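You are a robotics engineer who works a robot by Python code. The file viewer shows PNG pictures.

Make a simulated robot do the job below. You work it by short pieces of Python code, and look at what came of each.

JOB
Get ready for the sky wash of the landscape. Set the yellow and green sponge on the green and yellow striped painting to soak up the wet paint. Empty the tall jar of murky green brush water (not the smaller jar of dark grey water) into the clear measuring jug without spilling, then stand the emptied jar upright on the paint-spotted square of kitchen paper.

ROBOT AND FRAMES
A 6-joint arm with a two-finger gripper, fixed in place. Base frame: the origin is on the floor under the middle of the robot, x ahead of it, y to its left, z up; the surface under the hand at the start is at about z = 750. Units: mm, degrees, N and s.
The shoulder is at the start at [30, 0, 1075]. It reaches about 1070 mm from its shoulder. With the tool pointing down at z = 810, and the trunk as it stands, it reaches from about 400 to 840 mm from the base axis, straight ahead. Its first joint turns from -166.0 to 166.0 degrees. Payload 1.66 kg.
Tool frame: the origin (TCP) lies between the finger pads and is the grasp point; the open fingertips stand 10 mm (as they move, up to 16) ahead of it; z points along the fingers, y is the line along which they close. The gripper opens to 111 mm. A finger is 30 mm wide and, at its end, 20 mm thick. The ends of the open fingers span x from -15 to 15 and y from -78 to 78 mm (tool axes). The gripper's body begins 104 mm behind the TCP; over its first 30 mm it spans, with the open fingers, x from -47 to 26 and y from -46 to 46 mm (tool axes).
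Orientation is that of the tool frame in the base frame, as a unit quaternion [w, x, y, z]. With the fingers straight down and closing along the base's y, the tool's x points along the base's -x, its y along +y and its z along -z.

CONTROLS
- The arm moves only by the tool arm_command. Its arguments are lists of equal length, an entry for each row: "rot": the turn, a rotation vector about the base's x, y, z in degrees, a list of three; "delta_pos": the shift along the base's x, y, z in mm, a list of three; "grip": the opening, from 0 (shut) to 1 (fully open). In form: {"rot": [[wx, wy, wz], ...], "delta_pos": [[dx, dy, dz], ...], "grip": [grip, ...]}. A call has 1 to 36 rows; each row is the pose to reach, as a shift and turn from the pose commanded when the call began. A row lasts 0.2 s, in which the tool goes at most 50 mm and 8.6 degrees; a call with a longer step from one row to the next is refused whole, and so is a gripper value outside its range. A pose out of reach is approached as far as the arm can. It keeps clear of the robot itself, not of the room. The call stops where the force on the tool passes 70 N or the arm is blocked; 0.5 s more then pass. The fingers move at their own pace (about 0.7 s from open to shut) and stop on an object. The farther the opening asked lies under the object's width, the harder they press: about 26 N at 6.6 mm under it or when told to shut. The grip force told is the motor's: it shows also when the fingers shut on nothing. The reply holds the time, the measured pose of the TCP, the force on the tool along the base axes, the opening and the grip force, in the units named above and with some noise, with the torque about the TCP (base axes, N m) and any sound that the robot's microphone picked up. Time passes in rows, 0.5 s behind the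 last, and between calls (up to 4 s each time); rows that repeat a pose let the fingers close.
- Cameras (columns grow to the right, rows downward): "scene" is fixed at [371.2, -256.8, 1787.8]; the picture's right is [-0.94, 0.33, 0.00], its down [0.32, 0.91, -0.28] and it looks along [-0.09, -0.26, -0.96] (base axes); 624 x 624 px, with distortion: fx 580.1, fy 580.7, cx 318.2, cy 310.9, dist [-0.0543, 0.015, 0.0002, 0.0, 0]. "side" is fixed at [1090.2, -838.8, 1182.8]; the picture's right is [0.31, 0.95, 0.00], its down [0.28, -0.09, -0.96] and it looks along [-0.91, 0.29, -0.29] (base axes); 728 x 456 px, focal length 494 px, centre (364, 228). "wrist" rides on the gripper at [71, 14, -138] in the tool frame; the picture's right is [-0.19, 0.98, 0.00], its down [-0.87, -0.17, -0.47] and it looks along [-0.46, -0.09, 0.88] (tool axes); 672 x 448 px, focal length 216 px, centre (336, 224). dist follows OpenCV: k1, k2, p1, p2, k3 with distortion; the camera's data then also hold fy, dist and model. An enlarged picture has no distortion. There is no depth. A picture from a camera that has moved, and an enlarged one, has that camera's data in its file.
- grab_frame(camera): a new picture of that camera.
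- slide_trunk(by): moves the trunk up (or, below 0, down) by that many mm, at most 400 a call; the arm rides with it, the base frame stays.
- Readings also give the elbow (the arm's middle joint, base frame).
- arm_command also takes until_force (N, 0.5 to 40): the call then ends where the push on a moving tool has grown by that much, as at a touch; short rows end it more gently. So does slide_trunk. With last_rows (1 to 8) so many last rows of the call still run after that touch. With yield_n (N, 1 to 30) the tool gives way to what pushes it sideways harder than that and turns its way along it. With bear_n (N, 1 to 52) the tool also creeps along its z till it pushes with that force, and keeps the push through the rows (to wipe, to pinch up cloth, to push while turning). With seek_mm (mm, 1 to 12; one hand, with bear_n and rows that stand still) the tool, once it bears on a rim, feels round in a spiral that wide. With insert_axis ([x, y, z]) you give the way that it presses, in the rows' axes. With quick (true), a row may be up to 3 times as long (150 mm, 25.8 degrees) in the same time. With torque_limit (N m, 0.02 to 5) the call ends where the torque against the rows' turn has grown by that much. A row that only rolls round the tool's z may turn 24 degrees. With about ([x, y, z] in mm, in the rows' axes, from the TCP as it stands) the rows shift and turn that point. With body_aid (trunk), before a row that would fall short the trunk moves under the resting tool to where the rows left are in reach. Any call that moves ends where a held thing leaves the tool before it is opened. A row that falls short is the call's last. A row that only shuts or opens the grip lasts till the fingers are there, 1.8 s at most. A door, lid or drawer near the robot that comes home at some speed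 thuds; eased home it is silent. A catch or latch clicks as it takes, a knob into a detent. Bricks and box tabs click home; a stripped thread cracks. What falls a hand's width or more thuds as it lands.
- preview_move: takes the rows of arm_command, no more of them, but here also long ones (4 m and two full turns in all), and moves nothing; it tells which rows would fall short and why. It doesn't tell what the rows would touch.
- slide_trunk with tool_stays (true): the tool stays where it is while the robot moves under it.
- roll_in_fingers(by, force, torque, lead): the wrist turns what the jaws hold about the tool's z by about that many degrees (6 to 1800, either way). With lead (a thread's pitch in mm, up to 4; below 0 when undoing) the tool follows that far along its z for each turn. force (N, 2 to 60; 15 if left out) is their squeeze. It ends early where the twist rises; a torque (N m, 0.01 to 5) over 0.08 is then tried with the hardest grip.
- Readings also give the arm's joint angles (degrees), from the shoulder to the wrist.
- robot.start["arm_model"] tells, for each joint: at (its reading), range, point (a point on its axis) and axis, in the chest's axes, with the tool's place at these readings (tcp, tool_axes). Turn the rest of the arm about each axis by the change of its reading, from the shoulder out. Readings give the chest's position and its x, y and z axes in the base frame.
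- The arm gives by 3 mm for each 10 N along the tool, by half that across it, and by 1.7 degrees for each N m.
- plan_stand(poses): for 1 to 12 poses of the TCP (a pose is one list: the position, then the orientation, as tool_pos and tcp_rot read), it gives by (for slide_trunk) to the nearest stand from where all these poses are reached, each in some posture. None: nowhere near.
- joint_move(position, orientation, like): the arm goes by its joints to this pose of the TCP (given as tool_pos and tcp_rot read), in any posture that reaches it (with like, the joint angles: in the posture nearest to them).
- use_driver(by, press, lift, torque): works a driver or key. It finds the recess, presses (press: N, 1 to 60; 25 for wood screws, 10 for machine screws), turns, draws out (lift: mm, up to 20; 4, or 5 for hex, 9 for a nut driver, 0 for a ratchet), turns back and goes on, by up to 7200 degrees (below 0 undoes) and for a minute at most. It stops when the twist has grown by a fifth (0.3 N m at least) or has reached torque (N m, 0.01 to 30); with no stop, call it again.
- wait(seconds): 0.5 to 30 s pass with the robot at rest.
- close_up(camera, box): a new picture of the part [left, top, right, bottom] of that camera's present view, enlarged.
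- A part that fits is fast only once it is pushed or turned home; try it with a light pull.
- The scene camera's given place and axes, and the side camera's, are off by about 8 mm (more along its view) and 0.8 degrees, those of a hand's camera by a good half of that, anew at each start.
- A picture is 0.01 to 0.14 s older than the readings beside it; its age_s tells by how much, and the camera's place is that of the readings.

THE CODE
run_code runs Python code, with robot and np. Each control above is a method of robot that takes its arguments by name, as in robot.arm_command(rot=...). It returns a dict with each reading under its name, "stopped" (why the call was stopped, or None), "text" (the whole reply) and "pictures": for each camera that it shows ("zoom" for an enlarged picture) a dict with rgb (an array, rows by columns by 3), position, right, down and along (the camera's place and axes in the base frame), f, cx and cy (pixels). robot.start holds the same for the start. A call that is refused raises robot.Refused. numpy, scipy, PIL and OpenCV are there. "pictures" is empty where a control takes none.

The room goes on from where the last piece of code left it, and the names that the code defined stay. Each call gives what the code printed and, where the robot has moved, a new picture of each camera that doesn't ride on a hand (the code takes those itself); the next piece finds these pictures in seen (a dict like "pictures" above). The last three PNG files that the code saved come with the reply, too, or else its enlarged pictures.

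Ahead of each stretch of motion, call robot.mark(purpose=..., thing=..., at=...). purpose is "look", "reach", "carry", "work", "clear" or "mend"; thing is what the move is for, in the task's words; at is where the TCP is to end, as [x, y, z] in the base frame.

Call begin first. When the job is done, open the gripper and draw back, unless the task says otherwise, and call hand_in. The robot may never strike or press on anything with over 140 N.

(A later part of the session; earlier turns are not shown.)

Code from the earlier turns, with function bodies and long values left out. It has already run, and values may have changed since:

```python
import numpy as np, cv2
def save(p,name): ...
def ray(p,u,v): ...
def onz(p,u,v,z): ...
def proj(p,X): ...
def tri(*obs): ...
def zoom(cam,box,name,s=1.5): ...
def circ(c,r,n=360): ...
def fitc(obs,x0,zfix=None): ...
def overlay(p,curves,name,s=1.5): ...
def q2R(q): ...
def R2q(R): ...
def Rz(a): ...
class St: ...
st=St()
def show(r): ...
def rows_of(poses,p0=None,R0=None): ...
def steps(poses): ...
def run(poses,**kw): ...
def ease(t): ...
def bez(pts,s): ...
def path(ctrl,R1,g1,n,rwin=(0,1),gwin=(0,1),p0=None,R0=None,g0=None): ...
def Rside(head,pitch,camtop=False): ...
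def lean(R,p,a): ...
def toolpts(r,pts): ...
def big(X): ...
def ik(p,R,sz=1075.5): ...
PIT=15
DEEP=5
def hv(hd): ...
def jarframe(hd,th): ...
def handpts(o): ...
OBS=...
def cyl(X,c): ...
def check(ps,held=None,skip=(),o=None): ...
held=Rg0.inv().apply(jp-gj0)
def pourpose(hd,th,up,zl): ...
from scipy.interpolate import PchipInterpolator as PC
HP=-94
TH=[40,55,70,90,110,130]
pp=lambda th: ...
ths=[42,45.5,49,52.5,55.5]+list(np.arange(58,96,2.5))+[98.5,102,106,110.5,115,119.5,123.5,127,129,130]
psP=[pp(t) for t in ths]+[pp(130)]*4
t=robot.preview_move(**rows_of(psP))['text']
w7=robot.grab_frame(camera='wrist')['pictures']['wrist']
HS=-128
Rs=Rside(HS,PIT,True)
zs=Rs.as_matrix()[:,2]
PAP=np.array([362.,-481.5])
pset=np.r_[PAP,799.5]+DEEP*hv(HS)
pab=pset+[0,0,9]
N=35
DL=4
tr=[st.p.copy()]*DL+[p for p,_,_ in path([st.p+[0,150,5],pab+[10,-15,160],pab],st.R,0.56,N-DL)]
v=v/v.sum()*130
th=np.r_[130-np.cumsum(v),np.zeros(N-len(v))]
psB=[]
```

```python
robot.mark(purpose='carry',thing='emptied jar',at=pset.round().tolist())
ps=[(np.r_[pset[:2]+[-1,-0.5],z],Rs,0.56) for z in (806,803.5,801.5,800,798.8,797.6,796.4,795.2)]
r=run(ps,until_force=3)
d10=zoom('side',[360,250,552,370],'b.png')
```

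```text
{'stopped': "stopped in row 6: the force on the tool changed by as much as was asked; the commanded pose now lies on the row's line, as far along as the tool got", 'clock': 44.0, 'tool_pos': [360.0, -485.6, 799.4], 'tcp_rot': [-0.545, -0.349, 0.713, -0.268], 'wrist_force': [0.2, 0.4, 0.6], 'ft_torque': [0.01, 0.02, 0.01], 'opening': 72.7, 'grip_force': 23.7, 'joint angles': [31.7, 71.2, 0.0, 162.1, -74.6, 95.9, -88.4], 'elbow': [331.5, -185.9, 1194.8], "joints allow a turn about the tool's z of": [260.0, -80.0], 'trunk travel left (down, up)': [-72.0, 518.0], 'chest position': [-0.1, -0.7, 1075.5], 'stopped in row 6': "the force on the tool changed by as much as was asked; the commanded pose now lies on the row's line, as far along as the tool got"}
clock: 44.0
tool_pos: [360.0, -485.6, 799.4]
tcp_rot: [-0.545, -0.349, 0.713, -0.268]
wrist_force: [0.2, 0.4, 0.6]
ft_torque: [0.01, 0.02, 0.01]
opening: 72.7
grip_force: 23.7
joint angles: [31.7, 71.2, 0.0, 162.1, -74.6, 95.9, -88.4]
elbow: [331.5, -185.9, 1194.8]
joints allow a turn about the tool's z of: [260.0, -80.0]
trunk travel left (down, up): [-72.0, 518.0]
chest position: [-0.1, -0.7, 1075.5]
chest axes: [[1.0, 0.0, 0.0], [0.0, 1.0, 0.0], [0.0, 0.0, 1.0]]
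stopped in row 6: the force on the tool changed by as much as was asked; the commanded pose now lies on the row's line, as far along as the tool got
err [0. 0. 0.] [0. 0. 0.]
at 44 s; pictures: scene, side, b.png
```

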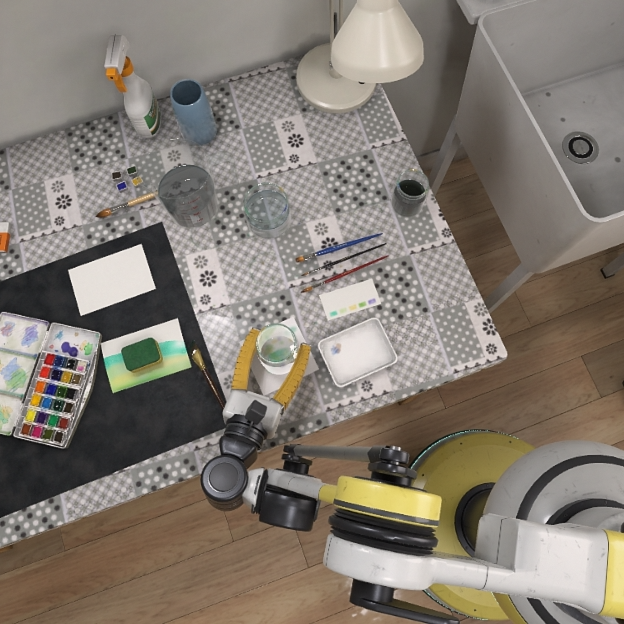

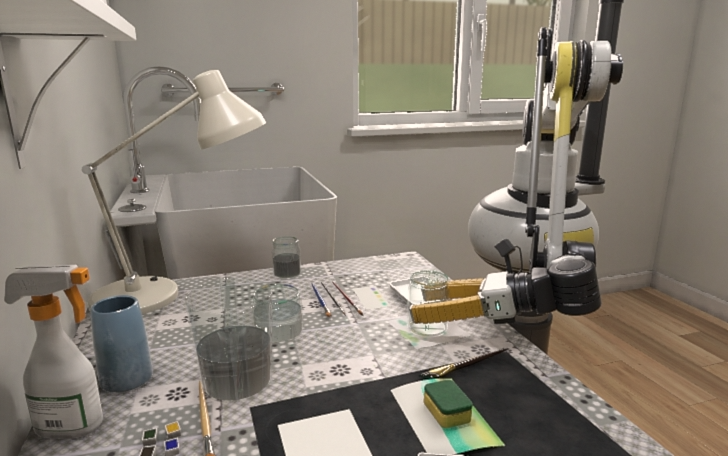

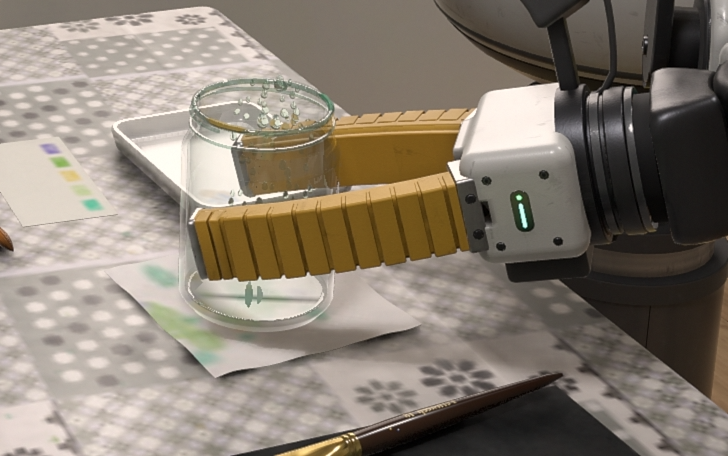

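```python
OBS['jar']=(*PAP,38,852)
pend=st.p-95*zs+[0,0,110]
ps=[(st.p,st.R,1.0)]+path([st.p-70*zs,pend-[0,0,70],pend],st.R,1.0,11,g0=1.0)
check(ps); t=robot.preview_move(**rows_of(ps))['text'];print(steps(ps),t)
if t.startswith('every'):
    robot.mark(purpose='clear',thing='emptied jar',at=pend.round().tolist())
    r=run(ps)
f1=zoom('scene',[85,280,345,440],'a.png')
f2=zoom('scene',[90,120,290,320],'b.png')
f3=zoom('side',[130,220,510,456],'c.png')
```

```text
[ 360. -486.  799.] [ 31.7  71.6 162.1 -74.8  95.8 -88.3 507.1] table 27 [('tray', 8), ('jar', 13)]
[ 362. -483.  800.] [ 31.3  71.5 162.  -74.7  96.2 -88.2 507.1] table 28 [('tray', 9), ('jar', 15)]
[ 368. -475.  804.] [ 30.3  71.  161.6 -74.7  97.2 -87.9 506.9] table 31 [('tray', 12), ('jar', 16)]
[ 378. -463.  810.] [ 28.8  70.2 160.9 -74.7  98.6 -87.5 506.4] table 38 [('jar', 17), ('tray', 20)]
[ 389. -449.  821.] [ 27.   68.8 159.8 -74.6 100.4 -87.  505.1] table 49 [('jar', 22), ('tray', 36)]
[ 400. -435.  838.] [ 25.2  66.6 158.2 -74.5 102.1 -86.6 502.4] table 66 [('jar', 31), ('tray', 58)]
[ 408. -424.  859.] [ 23.9  63.7 156.2 -74.4 103.3 -86.2 498.4] table 87 [('jar', 43), ('tray', 83)]
[ 413. -418.  882.] [ 23.2  60.7 154.2 -74.4 104.1 -86.  494. ] table 110 [('jar', 53), ('tray', 106)]
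[ 415. -415.  903.] [ 22.8  57.9 152.2 -74.3 104.4 -85.9 489.9] table 131 [('jar', 64), ('tray', 126)]
[ 416. -414.  920.] [ 22.6  55.7 150.7 -74.3 104.6 -85.9 487. ] table 148 [('jar', 75), ('tray', 141)]
[ 416. -413.  930.] [ 22.6  54.3 149.7 -74.3 104.6 -85.9 485.2] table 158 [('jar', 83), ('tray', 151)]
[ 416. -413.  934.] [ 22.6  53.8 149.3 -74.3 104.6 -85.9 484.7] table 162 [('jar', 85), ('tray', 155)]
(np.float64(25.30514842881456), np.float64(0.0)) every row is in reach
{'stopped': None, 'clock': 47.5, 'tool_pos': [413.6, -413.1, 935.9], 'tcp_rot': [-0.545, -0.348, 0.714, -0.269], 'wrist_force': [0.1, -0.7, -0.1], 'ft_torque': [0.0, -0.03, -0.02], 'opening': 110.8, 'grip_force': 0.1, 'joint angles': [22.6, 53.4, 0.0, 149.2, -74.3, 104.7, -85.8], 'elbow': [306.6, -113.7, 1300.3], "joints allow a turn about the tool's z of": [250.0, -80.0], 'trunk travel left (down, up)': [-72.0, 518.0], 'chest position': [0.1, -0.7, 1075.5]}
err [-2.9  0.2  1.9] [-0.11 -0.13 -0.06]
at 47 s; pictures: scene, side, a.png, b.png, c.png
```

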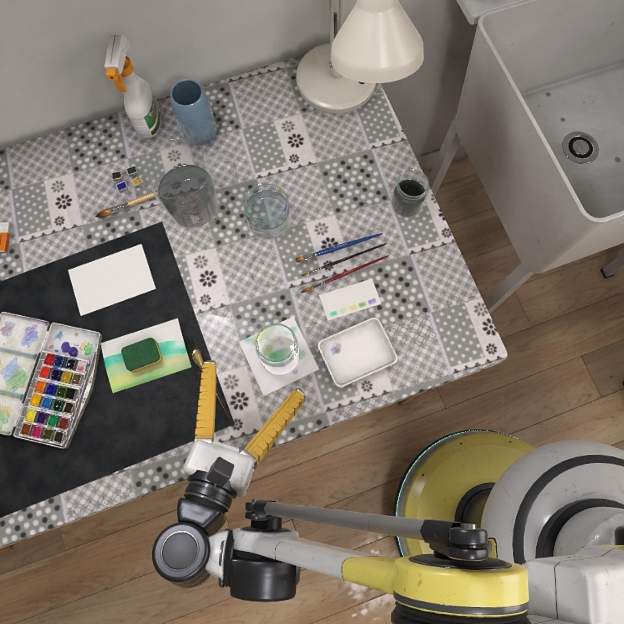

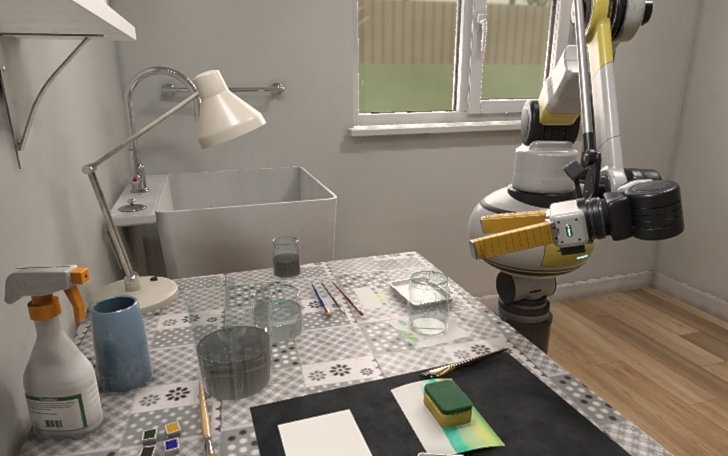

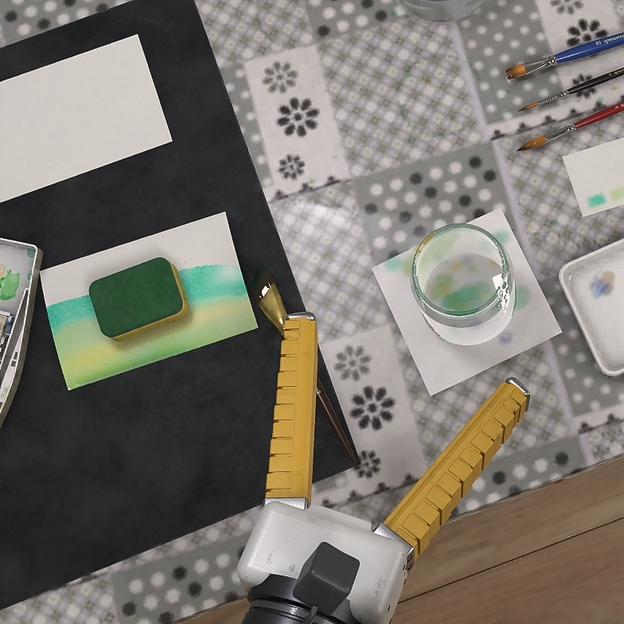

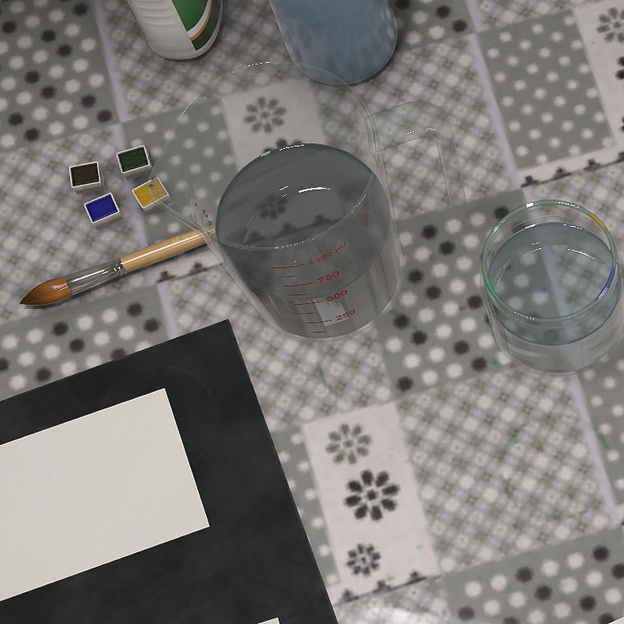

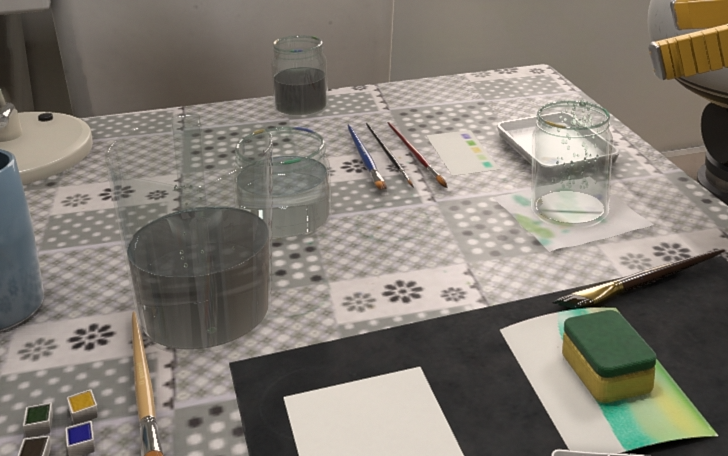

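Request:
hand_in()

```text
Handed in.
```

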